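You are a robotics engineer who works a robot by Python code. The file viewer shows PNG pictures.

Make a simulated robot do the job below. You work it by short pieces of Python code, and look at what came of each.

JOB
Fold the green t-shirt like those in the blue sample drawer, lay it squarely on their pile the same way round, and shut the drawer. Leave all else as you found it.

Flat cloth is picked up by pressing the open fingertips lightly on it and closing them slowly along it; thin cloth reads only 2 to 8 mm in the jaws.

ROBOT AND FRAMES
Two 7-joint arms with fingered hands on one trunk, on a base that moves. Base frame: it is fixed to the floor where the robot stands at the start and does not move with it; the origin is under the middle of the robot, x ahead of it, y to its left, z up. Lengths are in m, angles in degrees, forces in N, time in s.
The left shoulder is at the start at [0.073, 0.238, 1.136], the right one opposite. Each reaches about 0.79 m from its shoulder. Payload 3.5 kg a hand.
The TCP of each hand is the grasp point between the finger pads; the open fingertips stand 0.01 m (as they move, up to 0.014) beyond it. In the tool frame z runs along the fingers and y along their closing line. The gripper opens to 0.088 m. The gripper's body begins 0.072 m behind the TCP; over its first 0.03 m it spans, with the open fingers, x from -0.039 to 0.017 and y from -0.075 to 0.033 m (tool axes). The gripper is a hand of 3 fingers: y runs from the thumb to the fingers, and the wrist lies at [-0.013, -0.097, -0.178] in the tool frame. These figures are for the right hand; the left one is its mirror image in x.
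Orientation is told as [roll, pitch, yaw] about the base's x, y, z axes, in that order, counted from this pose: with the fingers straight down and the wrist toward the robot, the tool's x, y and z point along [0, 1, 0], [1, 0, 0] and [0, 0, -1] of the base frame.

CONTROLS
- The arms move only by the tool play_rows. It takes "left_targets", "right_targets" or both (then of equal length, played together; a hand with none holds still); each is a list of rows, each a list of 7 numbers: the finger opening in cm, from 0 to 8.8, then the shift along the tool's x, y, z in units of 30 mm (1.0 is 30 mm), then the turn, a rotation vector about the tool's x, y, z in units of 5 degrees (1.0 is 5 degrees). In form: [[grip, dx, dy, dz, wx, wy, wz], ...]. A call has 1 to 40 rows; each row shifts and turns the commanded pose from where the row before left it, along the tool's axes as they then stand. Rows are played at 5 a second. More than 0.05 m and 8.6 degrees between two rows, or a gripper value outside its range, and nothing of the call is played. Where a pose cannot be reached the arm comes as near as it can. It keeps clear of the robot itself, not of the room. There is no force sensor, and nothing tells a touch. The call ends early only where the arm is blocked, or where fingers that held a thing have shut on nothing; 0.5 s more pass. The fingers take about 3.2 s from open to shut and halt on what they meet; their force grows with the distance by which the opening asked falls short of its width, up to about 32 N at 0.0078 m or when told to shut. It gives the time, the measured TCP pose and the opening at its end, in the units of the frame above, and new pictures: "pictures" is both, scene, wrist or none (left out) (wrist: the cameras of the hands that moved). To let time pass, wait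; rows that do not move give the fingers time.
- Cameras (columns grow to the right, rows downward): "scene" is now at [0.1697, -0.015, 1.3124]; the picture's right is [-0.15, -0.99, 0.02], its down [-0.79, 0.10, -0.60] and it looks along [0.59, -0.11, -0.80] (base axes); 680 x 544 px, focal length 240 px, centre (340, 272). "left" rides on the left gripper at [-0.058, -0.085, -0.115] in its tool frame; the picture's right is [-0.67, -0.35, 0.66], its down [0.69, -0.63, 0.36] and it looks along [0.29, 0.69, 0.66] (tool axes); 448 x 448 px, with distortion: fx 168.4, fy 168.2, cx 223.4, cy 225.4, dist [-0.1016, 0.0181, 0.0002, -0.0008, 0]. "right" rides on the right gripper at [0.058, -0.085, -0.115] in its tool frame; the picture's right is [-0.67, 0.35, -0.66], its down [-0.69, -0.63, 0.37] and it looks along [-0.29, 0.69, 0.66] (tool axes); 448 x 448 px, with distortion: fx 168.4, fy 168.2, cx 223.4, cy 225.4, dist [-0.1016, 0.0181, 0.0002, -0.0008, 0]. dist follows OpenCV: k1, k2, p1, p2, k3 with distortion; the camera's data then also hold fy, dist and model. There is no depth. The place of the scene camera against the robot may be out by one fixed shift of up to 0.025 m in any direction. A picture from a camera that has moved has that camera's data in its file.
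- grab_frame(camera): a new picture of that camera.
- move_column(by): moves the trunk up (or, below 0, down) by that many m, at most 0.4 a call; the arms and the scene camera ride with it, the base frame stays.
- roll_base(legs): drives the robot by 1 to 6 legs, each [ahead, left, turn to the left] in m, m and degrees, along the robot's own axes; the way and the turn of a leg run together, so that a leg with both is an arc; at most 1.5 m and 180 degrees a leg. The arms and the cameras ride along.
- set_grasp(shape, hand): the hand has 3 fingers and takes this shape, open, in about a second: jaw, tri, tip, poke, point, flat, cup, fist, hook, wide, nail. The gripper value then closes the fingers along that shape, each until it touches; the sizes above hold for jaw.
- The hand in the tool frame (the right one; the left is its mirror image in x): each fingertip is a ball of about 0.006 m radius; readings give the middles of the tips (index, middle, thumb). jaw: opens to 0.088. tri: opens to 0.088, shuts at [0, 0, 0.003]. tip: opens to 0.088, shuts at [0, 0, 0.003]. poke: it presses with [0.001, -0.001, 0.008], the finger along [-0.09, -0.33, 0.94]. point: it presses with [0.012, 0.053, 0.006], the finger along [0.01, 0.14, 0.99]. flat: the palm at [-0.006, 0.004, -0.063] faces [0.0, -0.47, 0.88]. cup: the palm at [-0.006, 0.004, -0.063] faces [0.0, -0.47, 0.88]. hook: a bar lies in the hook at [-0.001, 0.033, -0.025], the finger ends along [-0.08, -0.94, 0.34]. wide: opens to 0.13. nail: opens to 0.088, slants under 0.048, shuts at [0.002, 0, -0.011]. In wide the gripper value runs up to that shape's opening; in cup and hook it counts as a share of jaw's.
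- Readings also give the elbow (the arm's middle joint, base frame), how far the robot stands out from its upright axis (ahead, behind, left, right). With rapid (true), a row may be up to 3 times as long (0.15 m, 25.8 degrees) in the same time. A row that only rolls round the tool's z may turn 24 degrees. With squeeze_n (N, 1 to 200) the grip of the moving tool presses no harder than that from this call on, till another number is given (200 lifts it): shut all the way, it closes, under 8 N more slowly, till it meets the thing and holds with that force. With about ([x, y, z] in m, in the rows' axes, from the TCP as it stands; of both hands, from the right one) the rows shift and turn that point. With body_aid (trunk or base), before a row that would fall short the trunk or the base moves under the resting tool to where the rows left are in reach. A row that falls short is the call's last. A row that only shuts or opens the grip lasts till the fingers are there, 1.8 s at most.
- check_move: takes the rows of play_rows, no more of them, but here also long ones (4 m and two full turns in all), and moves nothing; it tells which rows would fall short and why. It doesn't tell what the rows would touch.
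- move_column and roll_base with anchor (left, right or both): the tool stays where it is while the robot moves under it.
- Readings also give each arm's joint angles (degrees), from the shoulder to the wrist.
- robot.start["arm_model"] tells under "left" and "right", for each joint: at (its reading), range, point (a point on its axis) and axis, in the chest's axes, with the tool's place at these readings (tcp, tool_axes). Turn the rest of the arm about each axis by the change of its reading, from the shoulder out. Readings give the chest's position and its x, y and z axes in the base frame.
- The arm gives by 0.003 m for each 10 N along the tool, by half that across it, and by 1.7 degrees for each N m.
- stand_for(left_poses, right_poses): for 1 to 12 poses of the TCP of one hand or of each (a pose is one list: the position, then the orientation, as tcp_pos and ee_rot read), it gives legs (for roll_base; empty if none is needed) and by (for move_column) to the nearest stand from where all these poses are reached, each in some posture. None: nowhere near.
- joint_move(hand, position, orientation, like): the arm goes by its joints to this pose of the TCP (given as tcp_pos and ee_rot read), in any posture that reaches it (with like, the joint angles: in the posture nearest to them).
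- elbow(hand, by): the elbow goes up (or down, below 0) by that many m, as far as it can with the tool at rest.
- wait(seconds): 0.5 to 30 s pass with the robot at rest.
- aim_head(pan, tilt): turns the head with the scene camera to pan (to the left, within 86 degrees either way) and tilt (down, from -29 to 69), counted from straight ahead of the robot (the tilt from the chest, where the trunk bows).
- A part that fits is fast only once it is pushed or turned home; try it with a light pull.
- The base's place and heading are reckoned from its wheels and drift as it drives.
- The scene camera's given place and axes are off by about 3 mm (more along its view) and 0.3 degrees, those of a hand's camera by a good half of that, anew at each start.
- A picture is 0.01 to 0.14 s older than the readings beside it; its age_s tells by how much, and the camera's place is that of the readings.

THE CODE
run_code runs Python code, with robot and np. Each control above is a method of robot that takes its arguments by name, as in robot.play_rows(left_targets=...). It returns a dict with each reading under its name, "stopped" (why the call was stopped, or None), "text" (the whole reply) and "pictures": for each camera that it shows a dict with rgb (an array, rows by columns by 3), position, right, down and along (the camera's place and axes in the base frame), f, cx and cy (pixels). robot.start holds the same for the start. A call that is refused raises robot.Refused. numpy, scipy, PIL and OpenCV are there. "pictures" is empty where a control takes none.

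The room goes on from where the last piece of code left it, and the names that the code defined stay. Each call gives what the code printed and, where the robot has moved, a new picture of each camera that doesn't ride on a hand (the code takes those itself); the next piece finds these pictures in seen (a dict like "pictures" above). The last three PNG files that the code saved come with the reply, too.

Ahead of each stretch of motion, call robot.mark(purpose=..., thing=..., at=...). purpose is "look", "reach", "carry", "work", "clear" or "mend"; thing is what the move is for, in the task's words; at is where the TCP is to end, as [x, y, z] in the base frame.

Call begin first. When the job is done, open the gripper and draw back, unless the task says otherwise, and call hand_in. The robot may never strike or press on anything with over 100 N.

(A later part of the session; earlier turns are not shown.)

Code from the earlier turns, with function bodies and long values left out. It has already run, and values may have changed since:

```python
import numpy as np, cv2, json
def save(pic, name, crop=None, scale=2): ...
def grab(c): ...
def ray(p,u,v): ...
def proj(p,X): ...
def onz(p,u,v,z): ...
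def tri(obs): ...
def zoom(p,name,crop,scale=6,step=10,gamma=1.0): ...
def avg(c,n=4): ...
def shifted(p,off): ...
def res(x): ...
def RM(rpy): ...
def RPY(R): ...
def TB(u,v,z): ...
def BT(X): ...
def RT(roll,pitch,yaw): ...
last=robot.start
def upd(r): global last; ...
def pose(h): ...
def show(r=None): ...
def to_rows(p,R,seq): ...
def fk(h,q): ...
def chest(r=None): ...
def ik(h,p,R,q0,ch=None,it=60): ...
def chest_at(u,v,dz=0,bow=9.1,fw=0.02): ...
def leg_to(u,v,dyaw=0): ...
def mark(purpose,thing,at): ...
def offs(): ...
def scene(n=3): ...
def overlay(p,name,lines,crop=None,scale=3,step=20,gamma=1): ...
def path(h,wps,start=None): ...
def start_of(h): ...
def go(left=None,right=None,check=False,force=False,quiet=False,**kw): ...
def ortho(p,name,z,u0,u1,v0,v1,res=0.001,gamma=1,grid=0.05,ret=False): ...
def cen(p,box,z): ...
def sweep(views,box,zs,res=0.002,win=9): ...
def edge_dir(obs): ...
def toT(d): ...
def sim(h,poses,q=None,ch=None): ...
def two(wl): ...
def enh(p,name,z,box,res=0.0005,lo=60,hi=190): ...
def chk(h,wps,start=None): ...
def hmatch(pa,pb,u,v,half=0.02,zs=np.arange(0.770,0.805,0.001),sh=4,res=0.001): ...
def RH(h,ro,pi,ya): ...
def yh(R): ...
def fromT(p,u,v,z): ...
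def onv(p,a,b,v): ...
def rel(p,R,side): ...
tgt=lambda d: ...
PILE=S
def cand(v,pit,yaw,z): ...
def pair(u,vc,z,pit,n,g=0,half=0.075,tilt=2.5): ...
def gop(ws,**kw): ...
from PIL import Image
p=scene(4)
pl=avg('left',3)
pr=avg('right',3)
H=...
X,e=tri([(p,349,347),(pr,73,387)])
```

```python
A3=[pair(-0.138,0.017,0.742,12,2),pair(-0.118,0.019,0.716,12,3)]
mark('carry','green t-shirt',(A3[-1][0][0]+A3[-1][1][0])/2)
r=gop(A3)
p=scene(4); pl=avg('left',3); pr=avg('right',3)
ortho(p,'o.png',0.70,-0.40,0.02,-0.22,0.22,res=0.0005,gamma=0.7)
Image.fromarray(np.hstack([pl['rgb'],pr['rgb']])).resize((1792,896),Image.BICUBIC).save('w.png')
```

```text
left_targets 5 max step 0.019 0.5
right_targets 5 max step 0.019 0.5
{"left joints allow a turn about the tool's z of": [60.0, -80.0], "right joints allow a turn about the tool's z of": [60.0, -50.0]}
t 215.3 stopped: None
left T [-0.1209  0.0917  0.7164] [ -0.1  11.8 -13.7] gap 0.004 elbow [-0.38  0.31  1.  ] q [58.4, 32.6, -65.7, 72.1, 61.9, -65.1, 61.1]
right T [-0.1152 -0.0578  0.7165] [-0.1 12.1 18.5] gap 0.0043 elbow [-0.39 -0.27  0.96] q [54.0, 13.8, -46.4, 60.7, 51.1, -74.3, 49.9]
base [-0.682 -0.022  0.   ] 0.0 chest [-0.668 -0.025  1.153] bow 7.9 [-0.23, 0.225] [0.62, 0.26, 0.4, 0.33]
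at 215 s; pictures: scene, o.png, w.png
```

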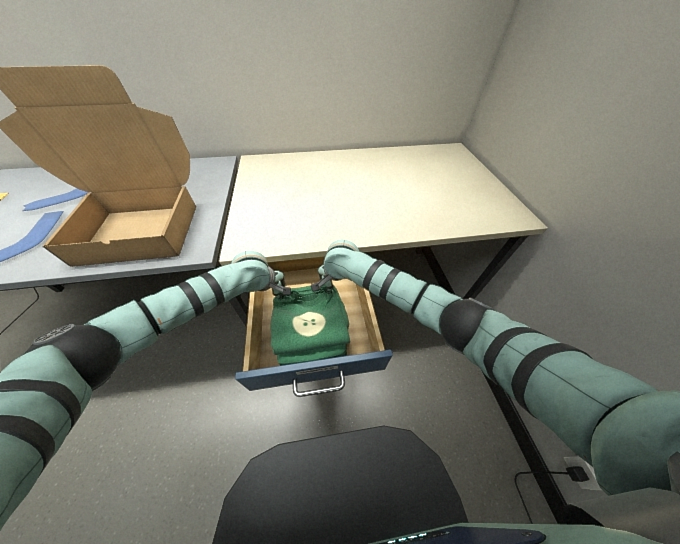

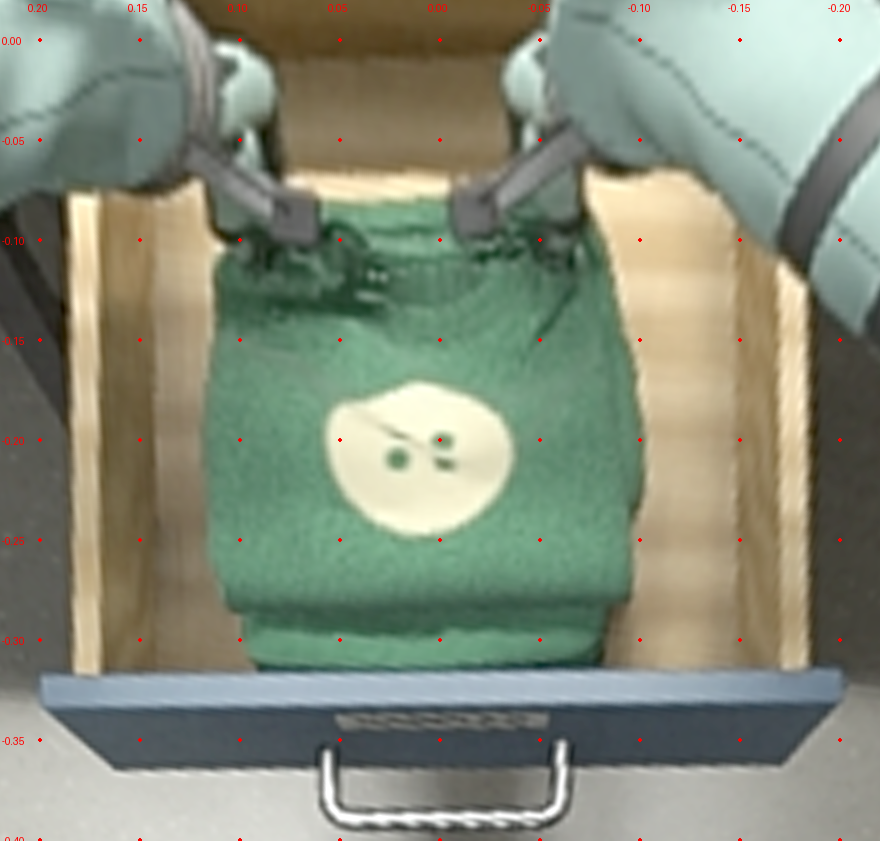

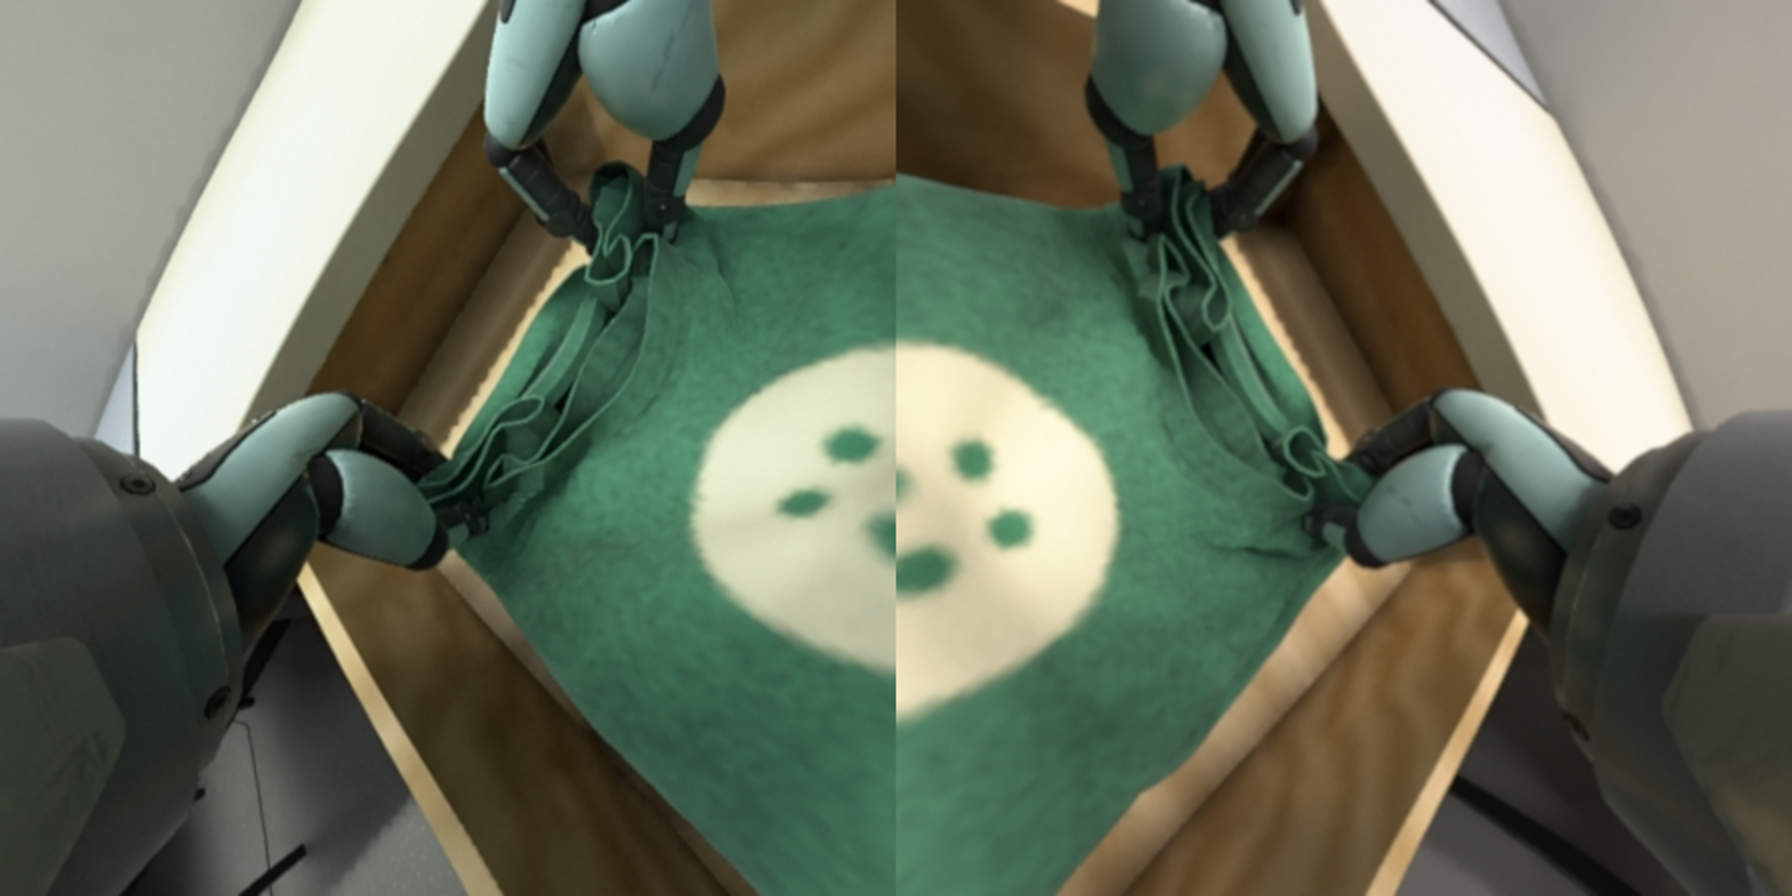

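```python
zoom(p,'s.png',(255,270,375,380),scale=8,step=10,gamma=0.8)
zoom(pl,'l.png',(180,60,448,410),scale=3,step=20,gamma=0.8)
zoom(pr,'r.png',(0,60,268,410),scale=3,step=20,gamma=0.8)
```

```text
at 215 s; pictures: s.png, l.png, r.png
```

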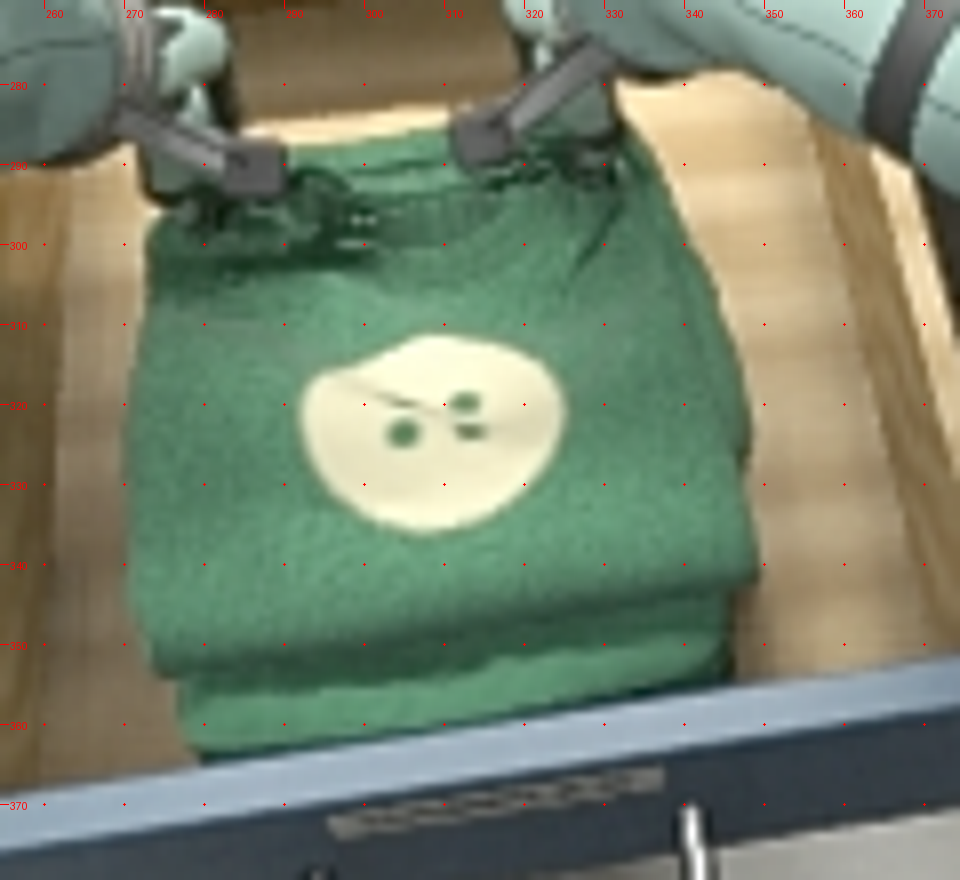

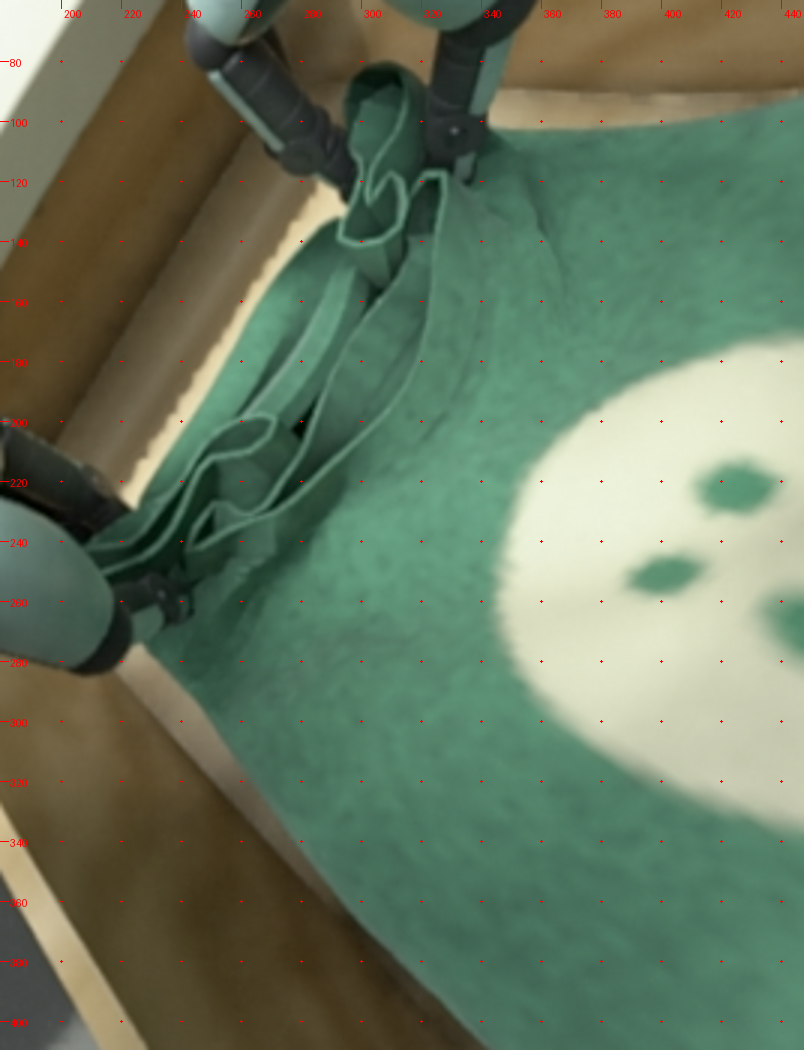

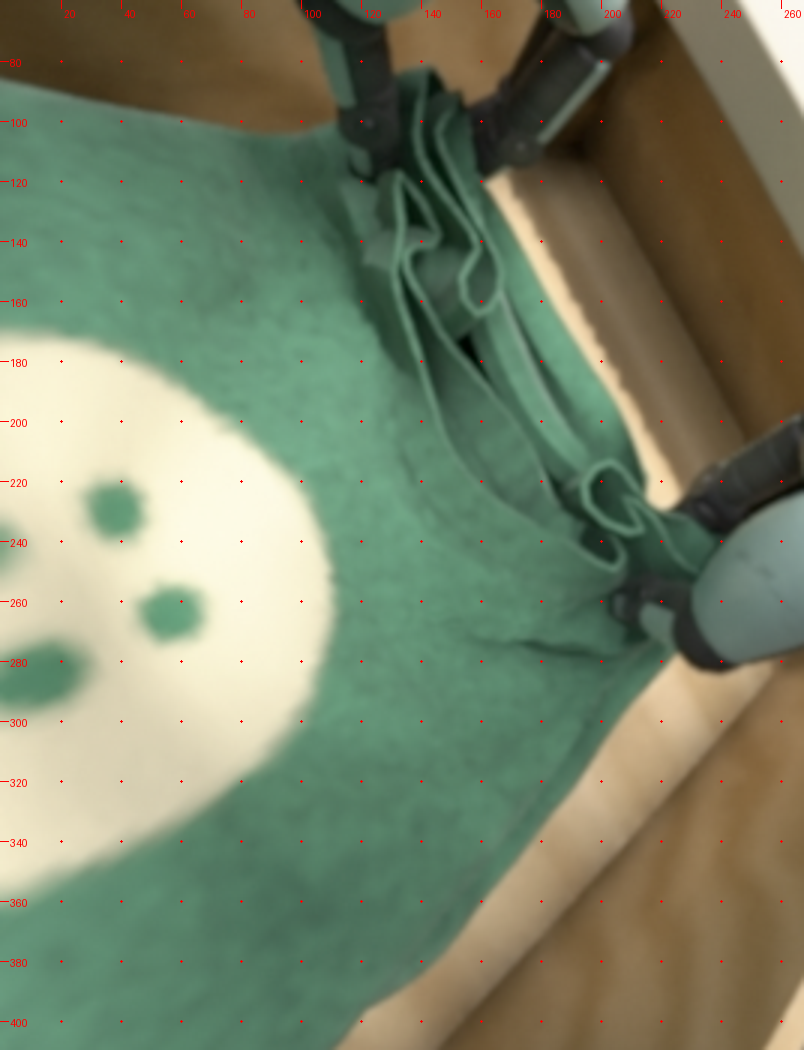

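```python
for obs in [[(pl,401,251),(pr,38,230)],[(p,312.5,319.7),(pl,424.5,222),(pr,57,264)],[(p,313,323.3),(pr,10,285)],[(p,304.8,323.5),(pl,447,267)]]:
    X,e=tri(obs);print(BT(X).round(4),e)
for z in (0.68,0.69,0.70,0.71):
    print(z,[BT(onz(p,*q,z)).round(3) for q in [(274,353),(349,341),(311,347),(311,359)]])
print(last['clock'], robot.start.keys())
```

```text
[-0.2101  0.019   0.7163] [0.0012, 0.0012]
[-0.2101 -0.002   0.7178] [0.0012, 0.0018, 0.0018]
[-0.2261 -0.0034  0.7292] [0.0012, 0.0012]
[-0.2253  0.0197  0.7326] [0.0001, 0.0001]
0.68 [array([-0.274,  0.11 ,  0.68 ]), array([-0.269, -0.097,  0.68 ]), array([-0.272,  0.01 ,  0.68 ]), array([-0.304,  0.013,  0.68 ])]
0.69 [array([-0.278,  0.108,  0.69 ]), array([-0.273, -0.095,  0.69 ]), array([-0.276,  0.01 ,  0.69 ]), array([-0.308,  0.012,  0.69 ])]
0.7 [array([-0.282,  0.106,  0.7  ]), array([-0.277, -0.094,  0.7  ]), array([-0.28 ,  0.009,  0.7  ]), array([-0.311,  0.012,  0.7  ])]
0.71 [array([-0.286,  0.104,  0.71 ]), array([-0.281, -0.093,  0.71 ]), array([-0.283,  0.009,  0.71 ]), array([-0.315,  0.011,  0.71 ])]
215.3 dict_keys(['stopped', 'text', 'clock', 'left_tcp_pos', 'left_ee_rot', 'left_finger_gap', 'left_shape', 'left_fingertips', 'left_joint angles', 'left_elbow', 'right_tcp_pos', 'right_ee_rot', 'right_finger_gap', 'right_shape', 'right_fingertips', 'right_joint angles', 'right_elbow', 'trunk travel left (down, up)', 'robot x, y, heading', 'stands out', 'chest position', 'chest axes', 'head pan, tilt', 'pictures', 'arm_model'])
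at 215 s; pictures: none, as the robot has not moved
```

```python
B1=[pair(-0.16,0.015,0.770,11,2),pair(-0.22,0.012,0.824,9,2),pair(-0.28,0.009,0.868,7,2),pair(-0.310,0.008,0.885,6,2),pair(-0.318,0.008,0.888,6,2),pair(-0.318,0.008,0.886,6,1)]
B2=[pair(-0.318,0.008,0.870,6,2),pair(-0.297,0.009,0.853,7,2),pair(-0.242,0.012,0.817,9,3),pair(-0.182,0.015,0.768,11,3),pair(-0.160,0.017,0.742,12,2),pair(-0.140,0.019,0.714,12,3)]
gop(B1+B2,check=True)
```

```text
left_targets 26 max step 0.041 1.0
right_targets 26 max step 0.041 1.0
every row is in reach
left fingertips at the last pose, as now bent (base frame): [[0.601, 0.13, 0.708], [0.605, 0.144, 0.71], [0.589, 0.137, 0.714]]
right fingertips at the last pose, as now bent (base frame): [[0.579, -0.003, 0.709], [0.582, -0.013, 0.709], [0.567, -0.007, 0.714]]
at 215 s; pictures: scene
```

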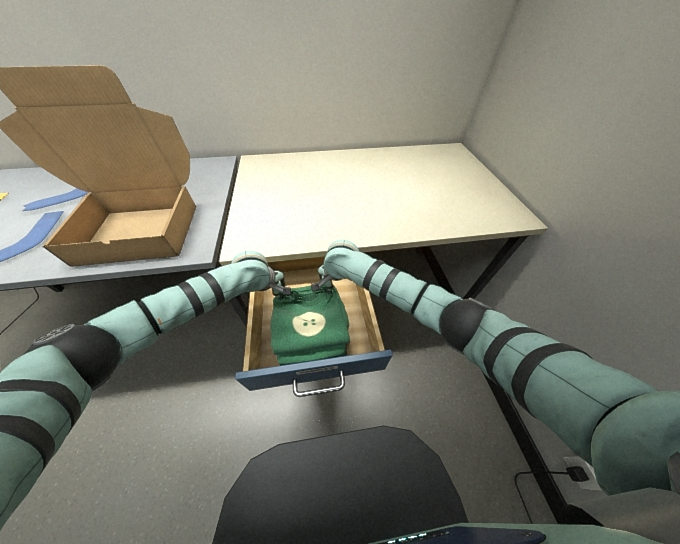

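```python
mark('mend','green t-shirt',(B2[0][0][0]+B2[0][1][0])/2)
r=gop(B1[:-1])
p=scene(4); pl=avg('left',3); pr=avg('right',3)
zoom(p,'s.png',(235,270,395,410),scale=6,step=10,gamma=0.7)
Image.fromarray(np.hstack([pl['rgb'],pr['rgb']])).resize((1792,896),Image.BICUBIC).save('w.png')
```

```text
left_targets 10 max step 0.041 1.0
right_targets 10 max step 0.041 1.0
{"left joints allow a turn about the tool's z of": [320.0, -30.0], "right joints allow a turn about the tool's z of": [10.0, -170.0]}
t 217.9 stopped: None
left T [-0.3208  0.0805  0.888 ] [  0.    6.  -13.6] gap 0.004 elbow [-0.39  0.4   1.06] q [60.7, 53.5, -65.7, 140.4, 74.1, -110.2, 116.2]
right T [-0.315  -0.0688  0.8881] [ 0.   6.  18.6] gap 0.0043 elbow [-0.43 -0.35  0.92] q [40.7, 24.7, -44.5, 132.6, 76.3, -140.0, 105.6]
base [-0.682 -0.023  0.   ] 0.0 chest [-0.669 -0.025  1.153] bow 7.9 [-0.23, 0.225] [0.41, 0.26, 0.48, 0.39]
at 218 s; pictures: scene, s.png, w.png
```

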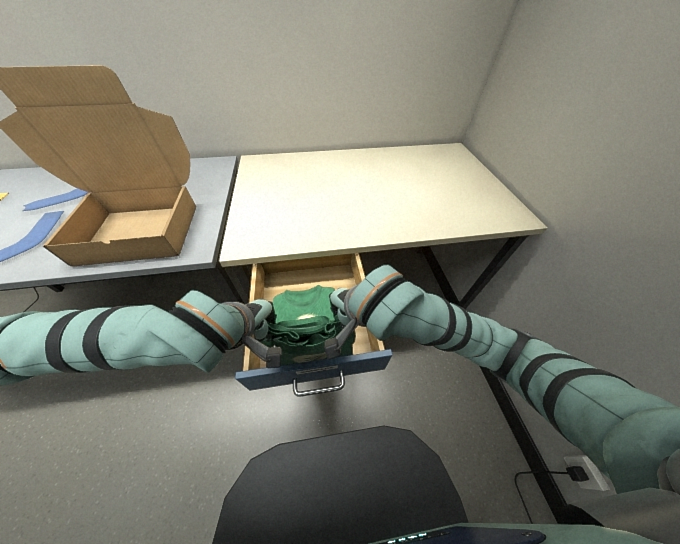

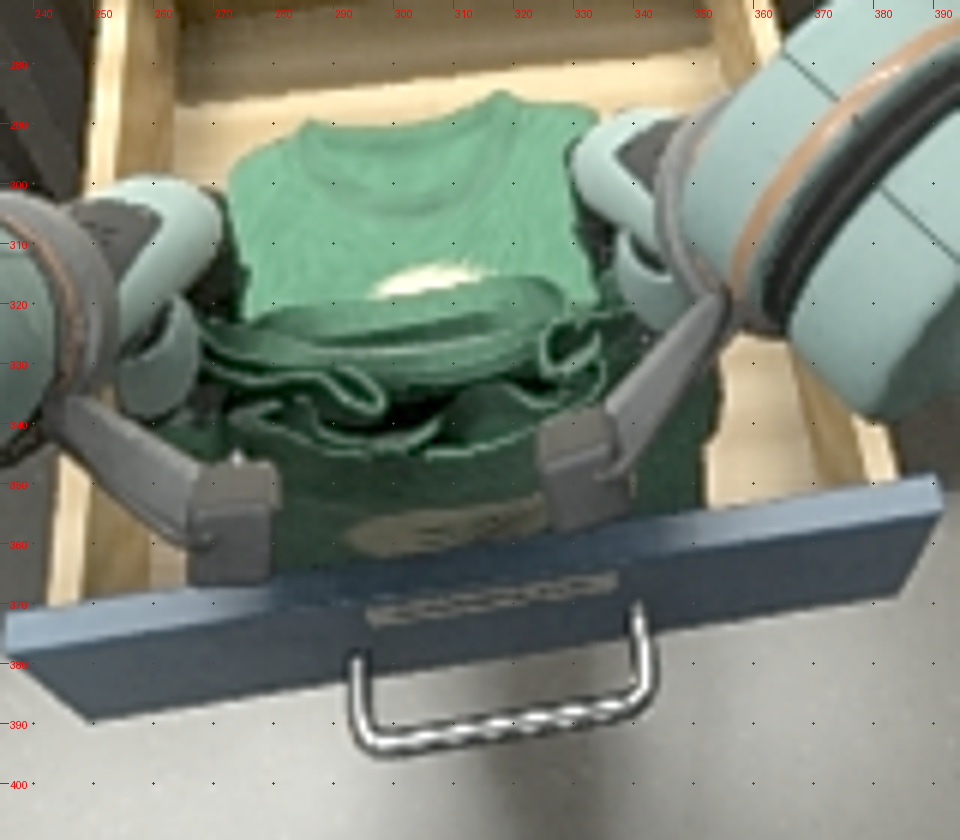

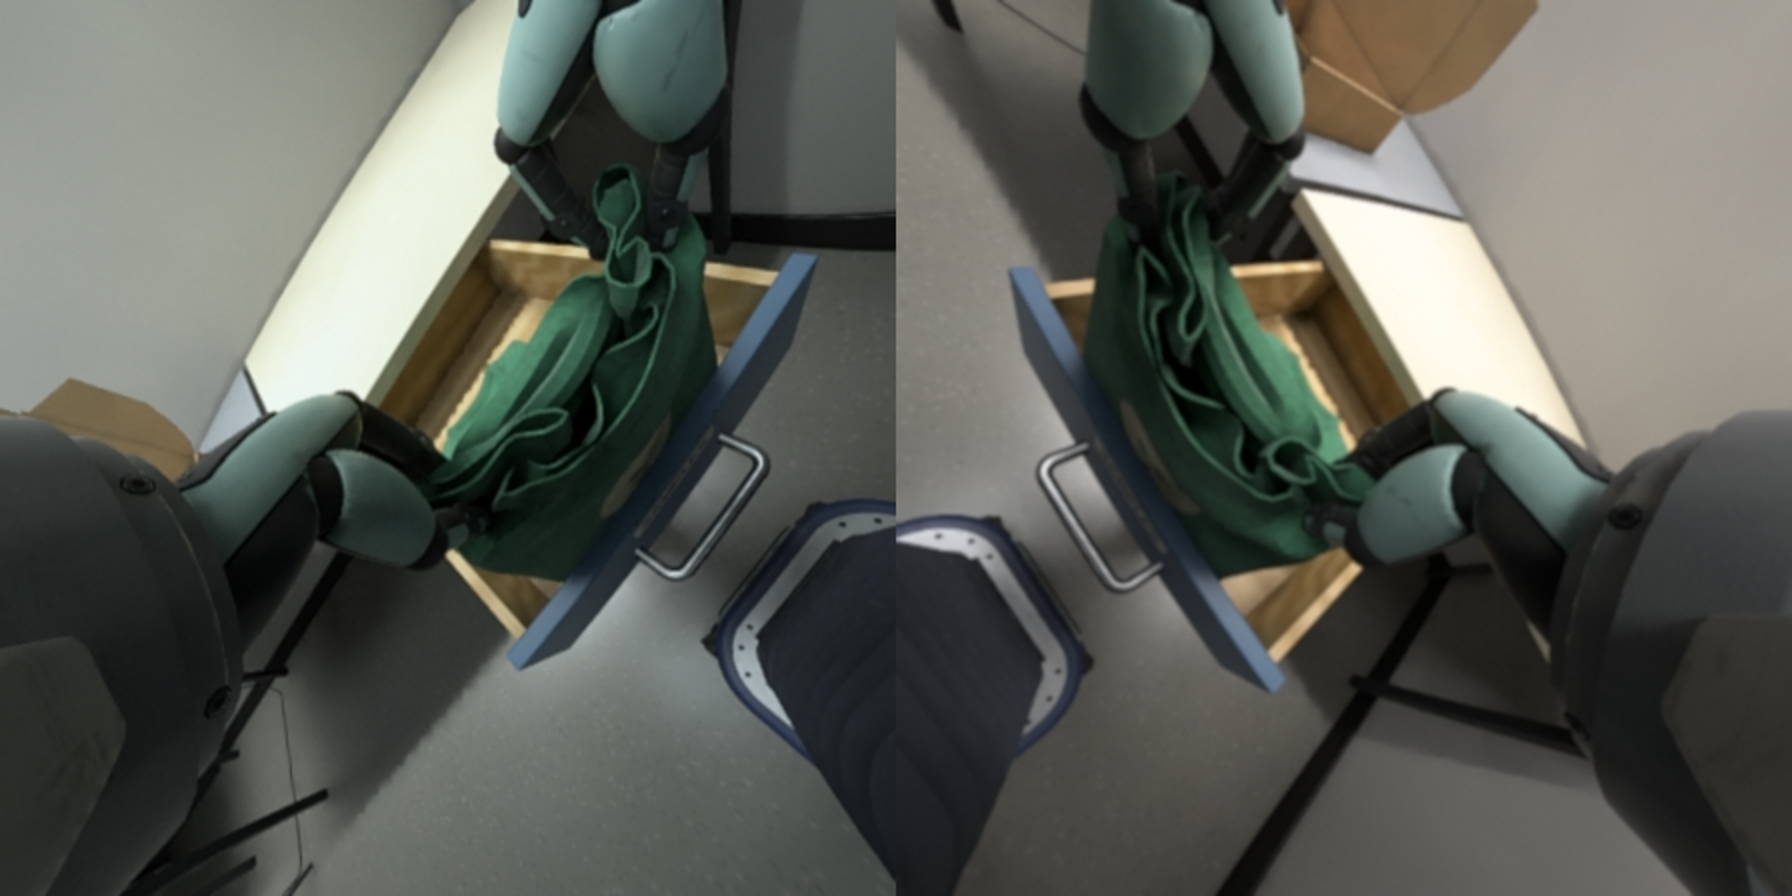

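```python
mark('carry','green t-shirt',(B2[-1][0][0]+B2[-1][1][0])/2)
r=gop(B2)
p=scene(4); pl=avg('left',3); pr=avg('right',3)
ortho(p,'o.png',0.70,-0.40,0.02,-0.22,0.22,res=0.0005,gamma=0.7)
Image.fromarray(np.hstack([pl['rgb'],pr['rgb']])).resize((1792,896),Image.BICUBIC).save('w.png')
```

```text
left_targets 15 max step 0.028 0.7
right_targets 15 max step 0.028 0.7
{"left joints allow a turn about the tool's z of": [80.0, -80.0], "right joints allow a turn about the tool's z of": [70.0, -60.0]}
t 221.4 stopped: None
left T [-0.1428  0.0914  0.7141] [ -0.2  12.  -13.5] gap 0.004 elbow [-0.38  0.32  1.  ] q [56.6, 34.9, -66.6, 78.4, 60.2, -67.1, 66.1]
right T [-0.1374 -0.0576  0.7141] [-0.1 12.1 18.6] gap 0.0043 elbow [-0.4  -0.29  0.95] q [50.8, 15.9, -47.8, 68.1, 50.4, -77.4, 54.5]
base [-0.682 -0.023  0.   ] 0.0 chest [-0.668 -0.025  1.153] bow 7.9 [-0.23, 0.225] [0.6, 0.26, 0.42, 0.34]
at 222 s; pictures: scene, o.png, w.png
```

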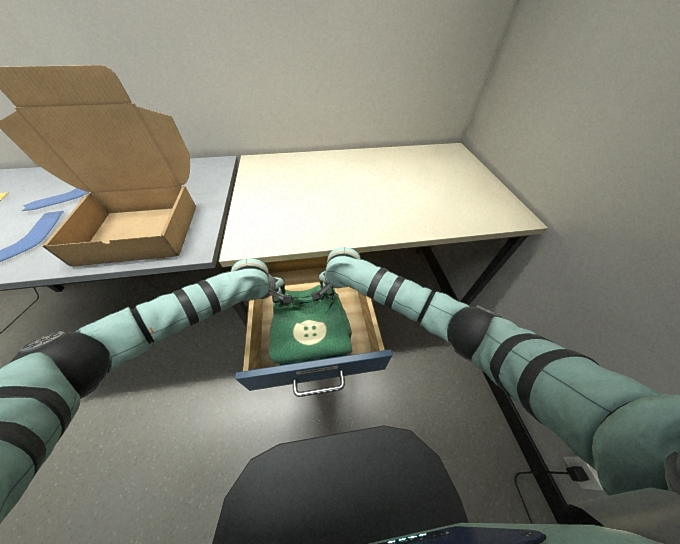

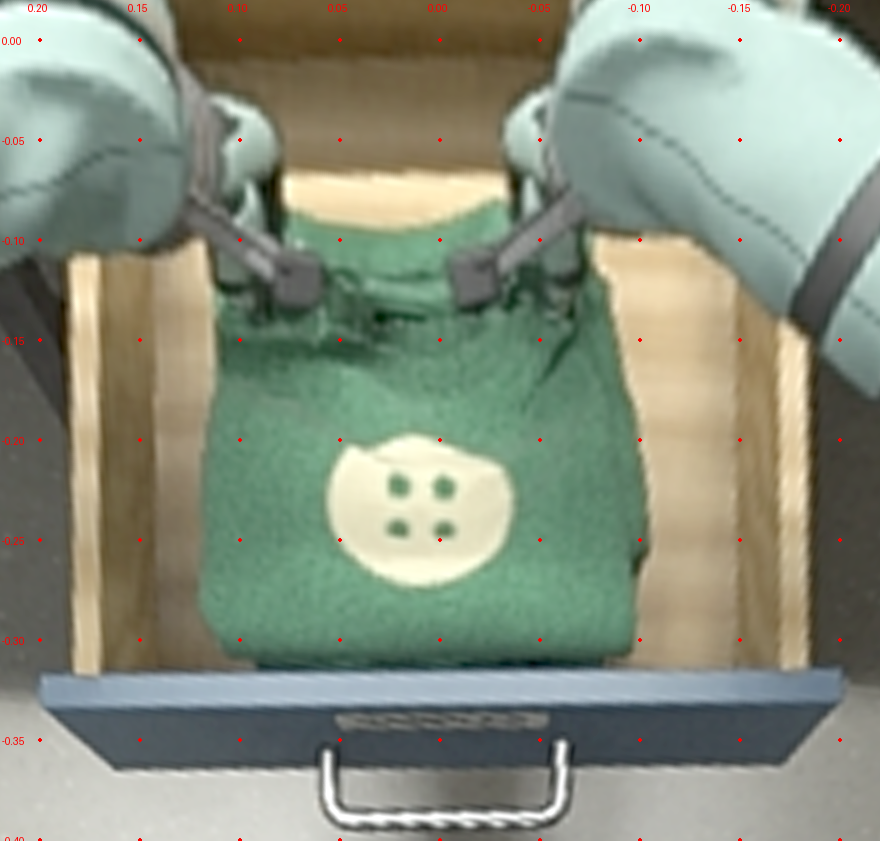

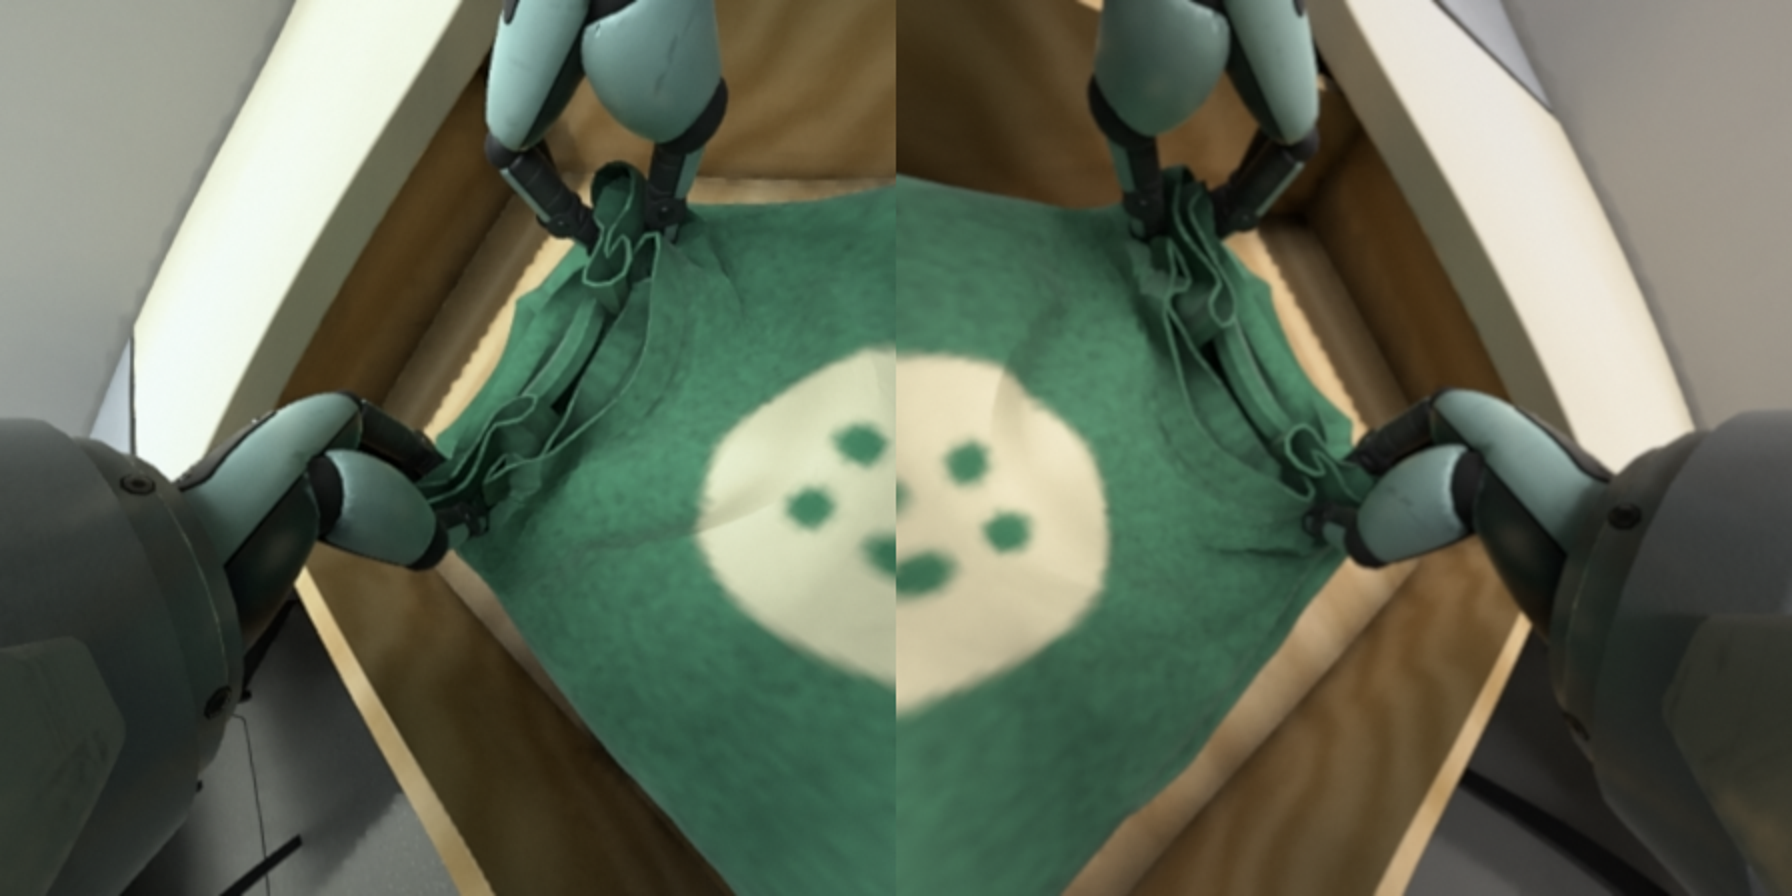

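```python
C1=[pair(-0.138,0.019,0.714,12,1,g=1.5),pair(-0.135,0.019,0.714,12,1,g=2.5),pair(-0.132,0.019,0.714,11,3,g=3.6)]
mark('clear','green t-shirt',(C1[-1][0][0]+C1[-1][1][0])/2)
r=gop(C1)
p=scene(4); pl=avg('left',3); pr=avg('right',3)
ortho(p,'o.png',0.70,-0.40,0.02,-0.22,0.22,res=0.0005,gamma=0.7)
Image.fromarray(np.hstack([pl['rgb'],pr['rgb']])).resize((1792,896),Image.BICUBIC).save('w.png')
for h in ('left','right'): print(h,[BT(t).round(3) for t in last[h+'_fingertips']])
```

```text
left_targets 5 max step 0.003 0.3
right_targets 5 max step 0.003 0.3
{"left joints allow a turn about the tool's z of": [70.0, -90.0], "right joints allow a turn about the tool's z of": [70.0, -60.0]}
t 223.0 stopped: None
left T [-0.1344  0.092   0.7142] [ -0.2  11.3 -13.5] gap 0.0331 elbow [-0.38  0.32  1.  ] q [57.0, 34.3, -66.4, 76.5, 59.8, -65.7, 64.8]
right T [-0.1295 -0.0574  0.7139] [ 0.  11.1 18.6] gap 0.0328 elbow [-0.39 -0.28  0.95] q [51.5, 15.5, -47.8, 66.4, 49.7, -75.3, 53.3]
base [-0.682 -0.022  0.   ] 0.0 chest [-0.668 -0.025  1.153] bow 7.9 [-0.23, 0.225] [0.61, 0.26, 0.41, 0.34]
left [array([-0.713, -0.126,  0.004]), array([-0.699, -0.123,  0.004]), array([-0.7  , -0.172,  0.003])]
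right [array([-0.703, -0.124,  0.003]), array([-0.717, -0.126,  0.005]), array([-0.7  , -0.173,  0.003])]
at 223 s; pictures: scene, o.png, w.png
```

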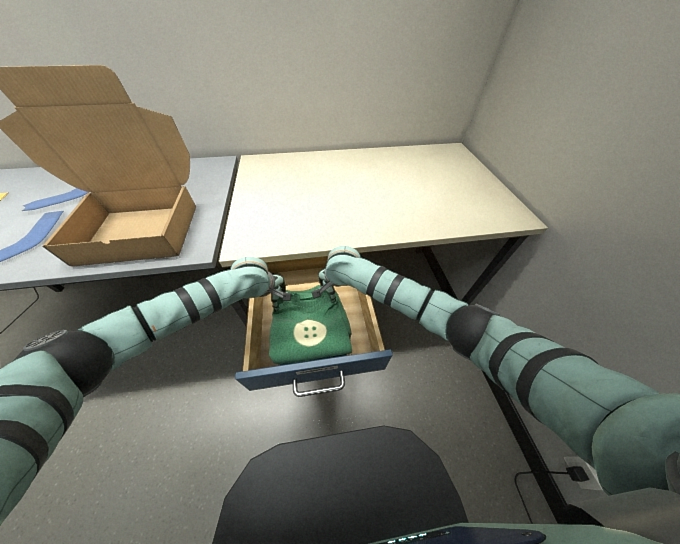

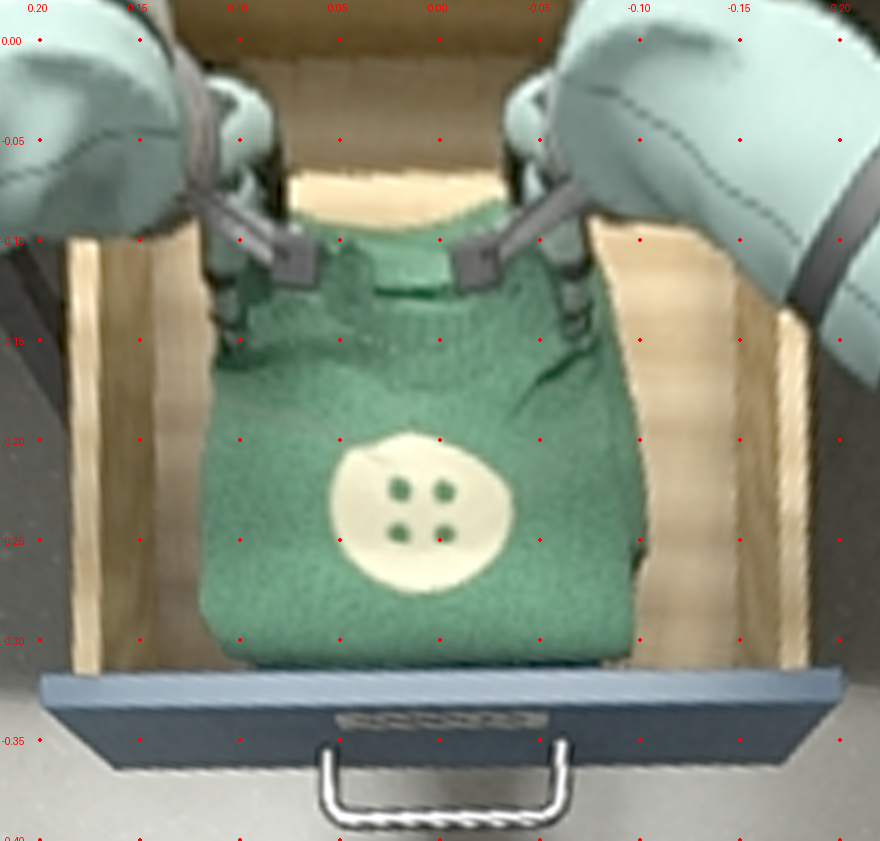

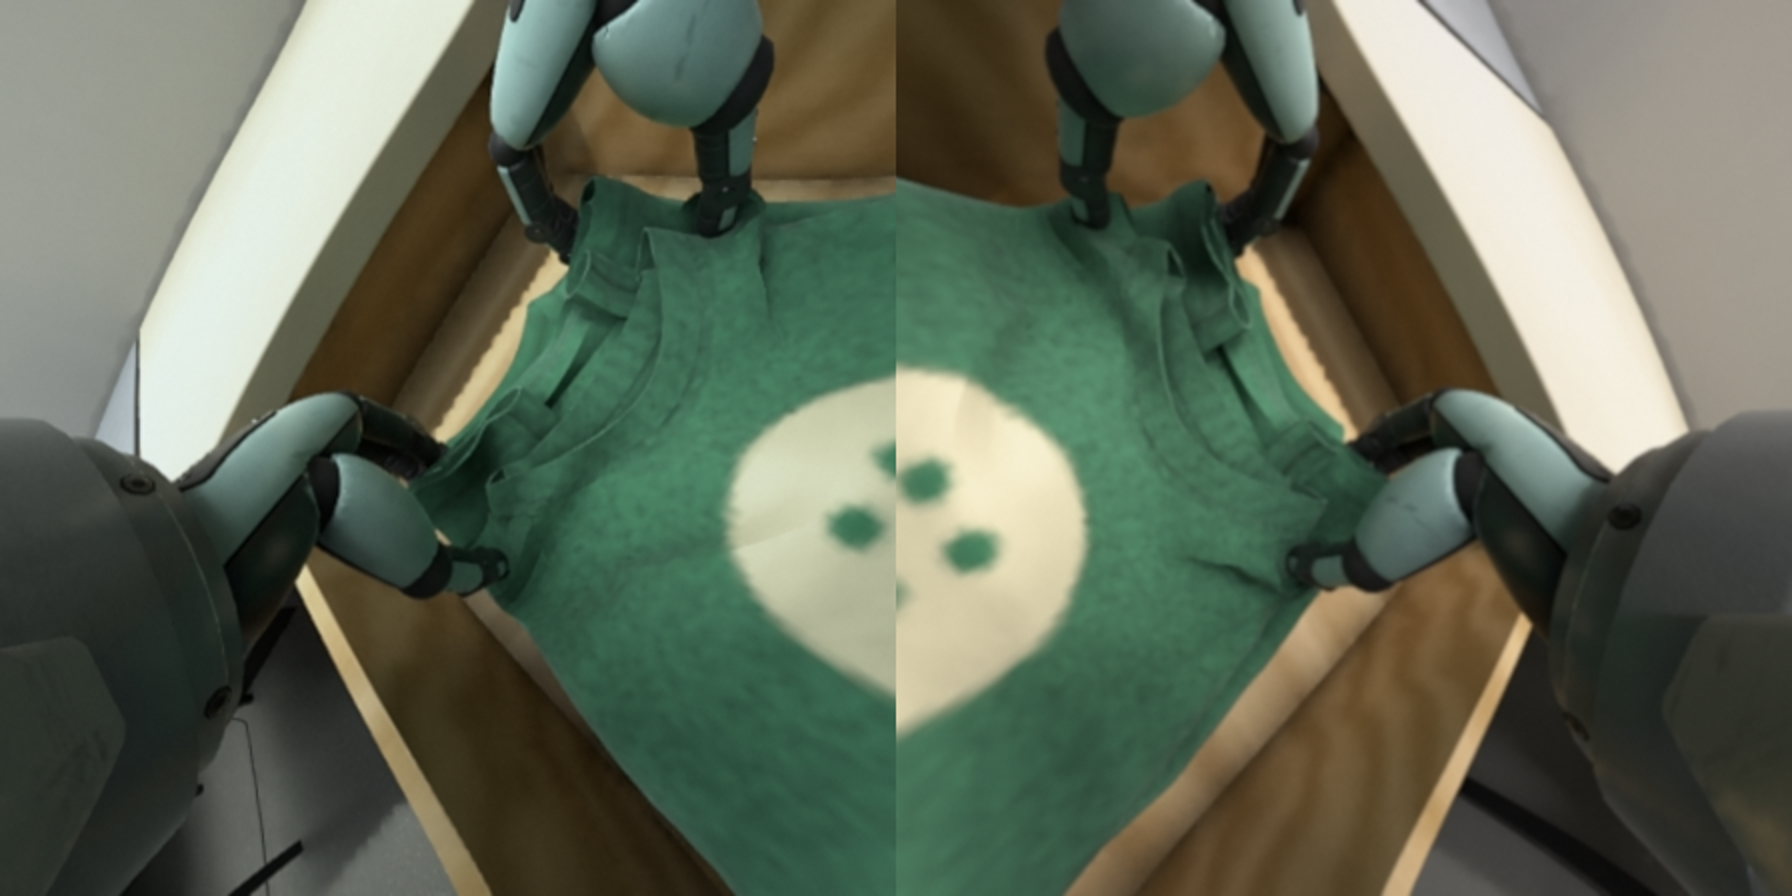

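```python
C2=[pair(-0.126,0.019,0.705,4,3,g=3.6),pair(-0.119,0.0195,0.701,-2,2,g=3.6),pair(-0.100,0.020,0.700,-3,4,g=3.6)]
mark('work','green t-shirt',(C2[-1][0][0]+C2[-1][1][0])/2)
r=gop(C2)
p=scene(4); pl=avg('left',3); pr=avg('right',3)
ortho(p,'o.png',0.70,-0.40,0.02,-0.22,0.22,res=0.0005,gamma=0.7)
Image.fromarray(np.hstack([pl['rgb'],pr['rgb']])).resize((1792,896),Image.BICUBIC).save('w.png')
```

```text
left_targets 9 max step 0.005 3.0
right_targets 9 max step 0.005 3.0
{"left joints allow a turn about the tool's z of": [20.0, -90.0], "right joints allow a turn about the tool's z of": [70.0, -30.0]}
t 225.7 stopped: None
left T [-0.1035  0.0927  0.7005] [  0.1  -2.7 -13.4] gap 0.0356 elbow [-0.39  0.32  0.98] q [53.0, 33.2, -66.2, 73.9, 37.4, -51.0, 69.4]
right T [-0.0982 -0.0558  0.7013] [ 0.1 -2.9 18.7] gap 0.0353 elbow [-0.4  -0.29  0.94] q [48.8, 16.1, -49.7, 64.1, 32.7, -55.3, 52.9]
base [-0.682 -0.023  0.   ] 0.0 chest [-0.669 -0.025  1.153] bow 7.8 [-0.23, 0.225] [0.64, 0.26, 0.41, 0.34]
at 228 s; pictures: scene, o.png, w.png
```

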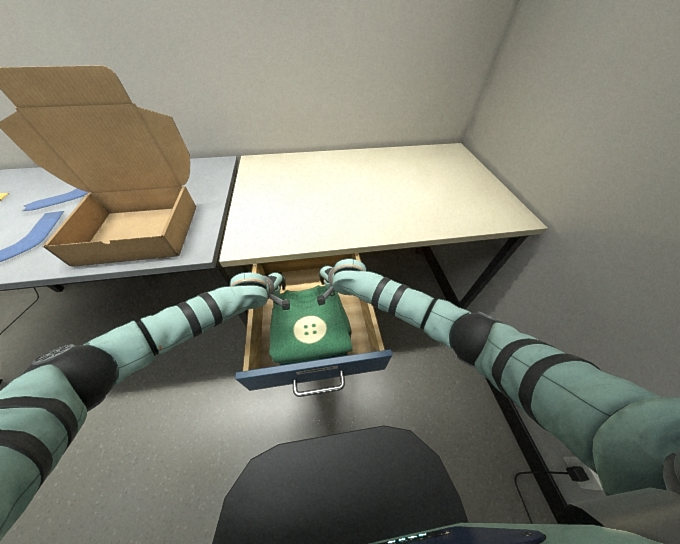

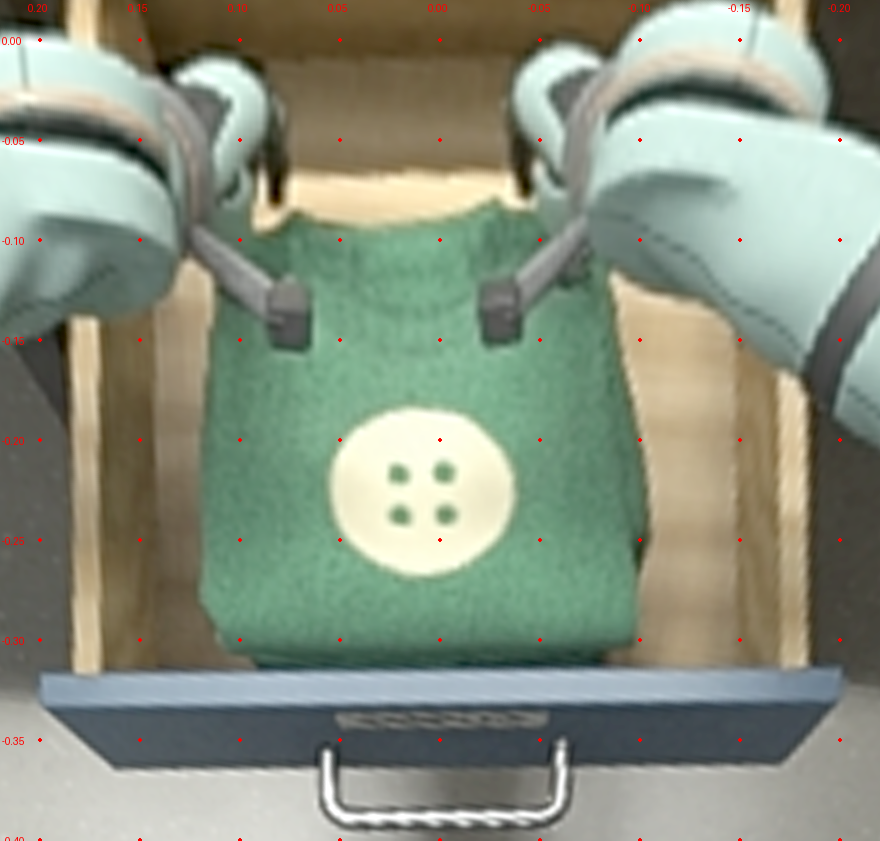

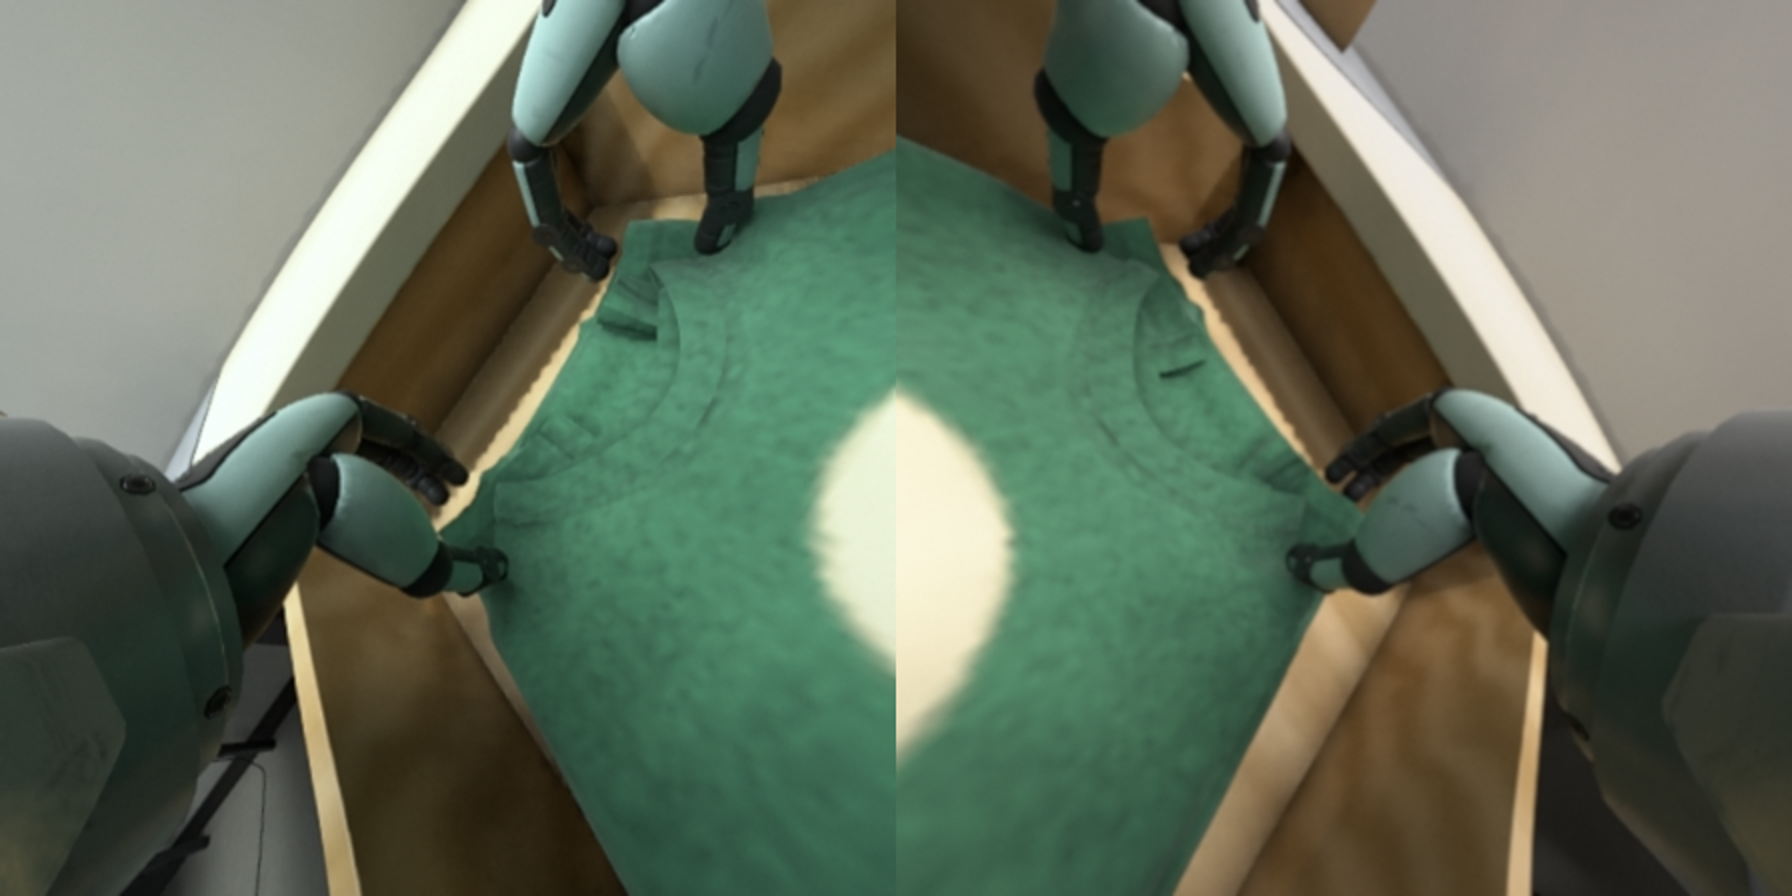

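```python
zoom(p,'s.png',(255,270,375,380),scale=8,step=10,gamma=0.7)
zoom(pl,'l.png',(190,60,448,410),scale=3,step=20,gamma=0.7)
zoom(pr,'r.png',(0,60,258,410),scale=3,step=20,gamma=0.7)
```

```text
at 228 s; pictures: s.png, l.png, r.png
```

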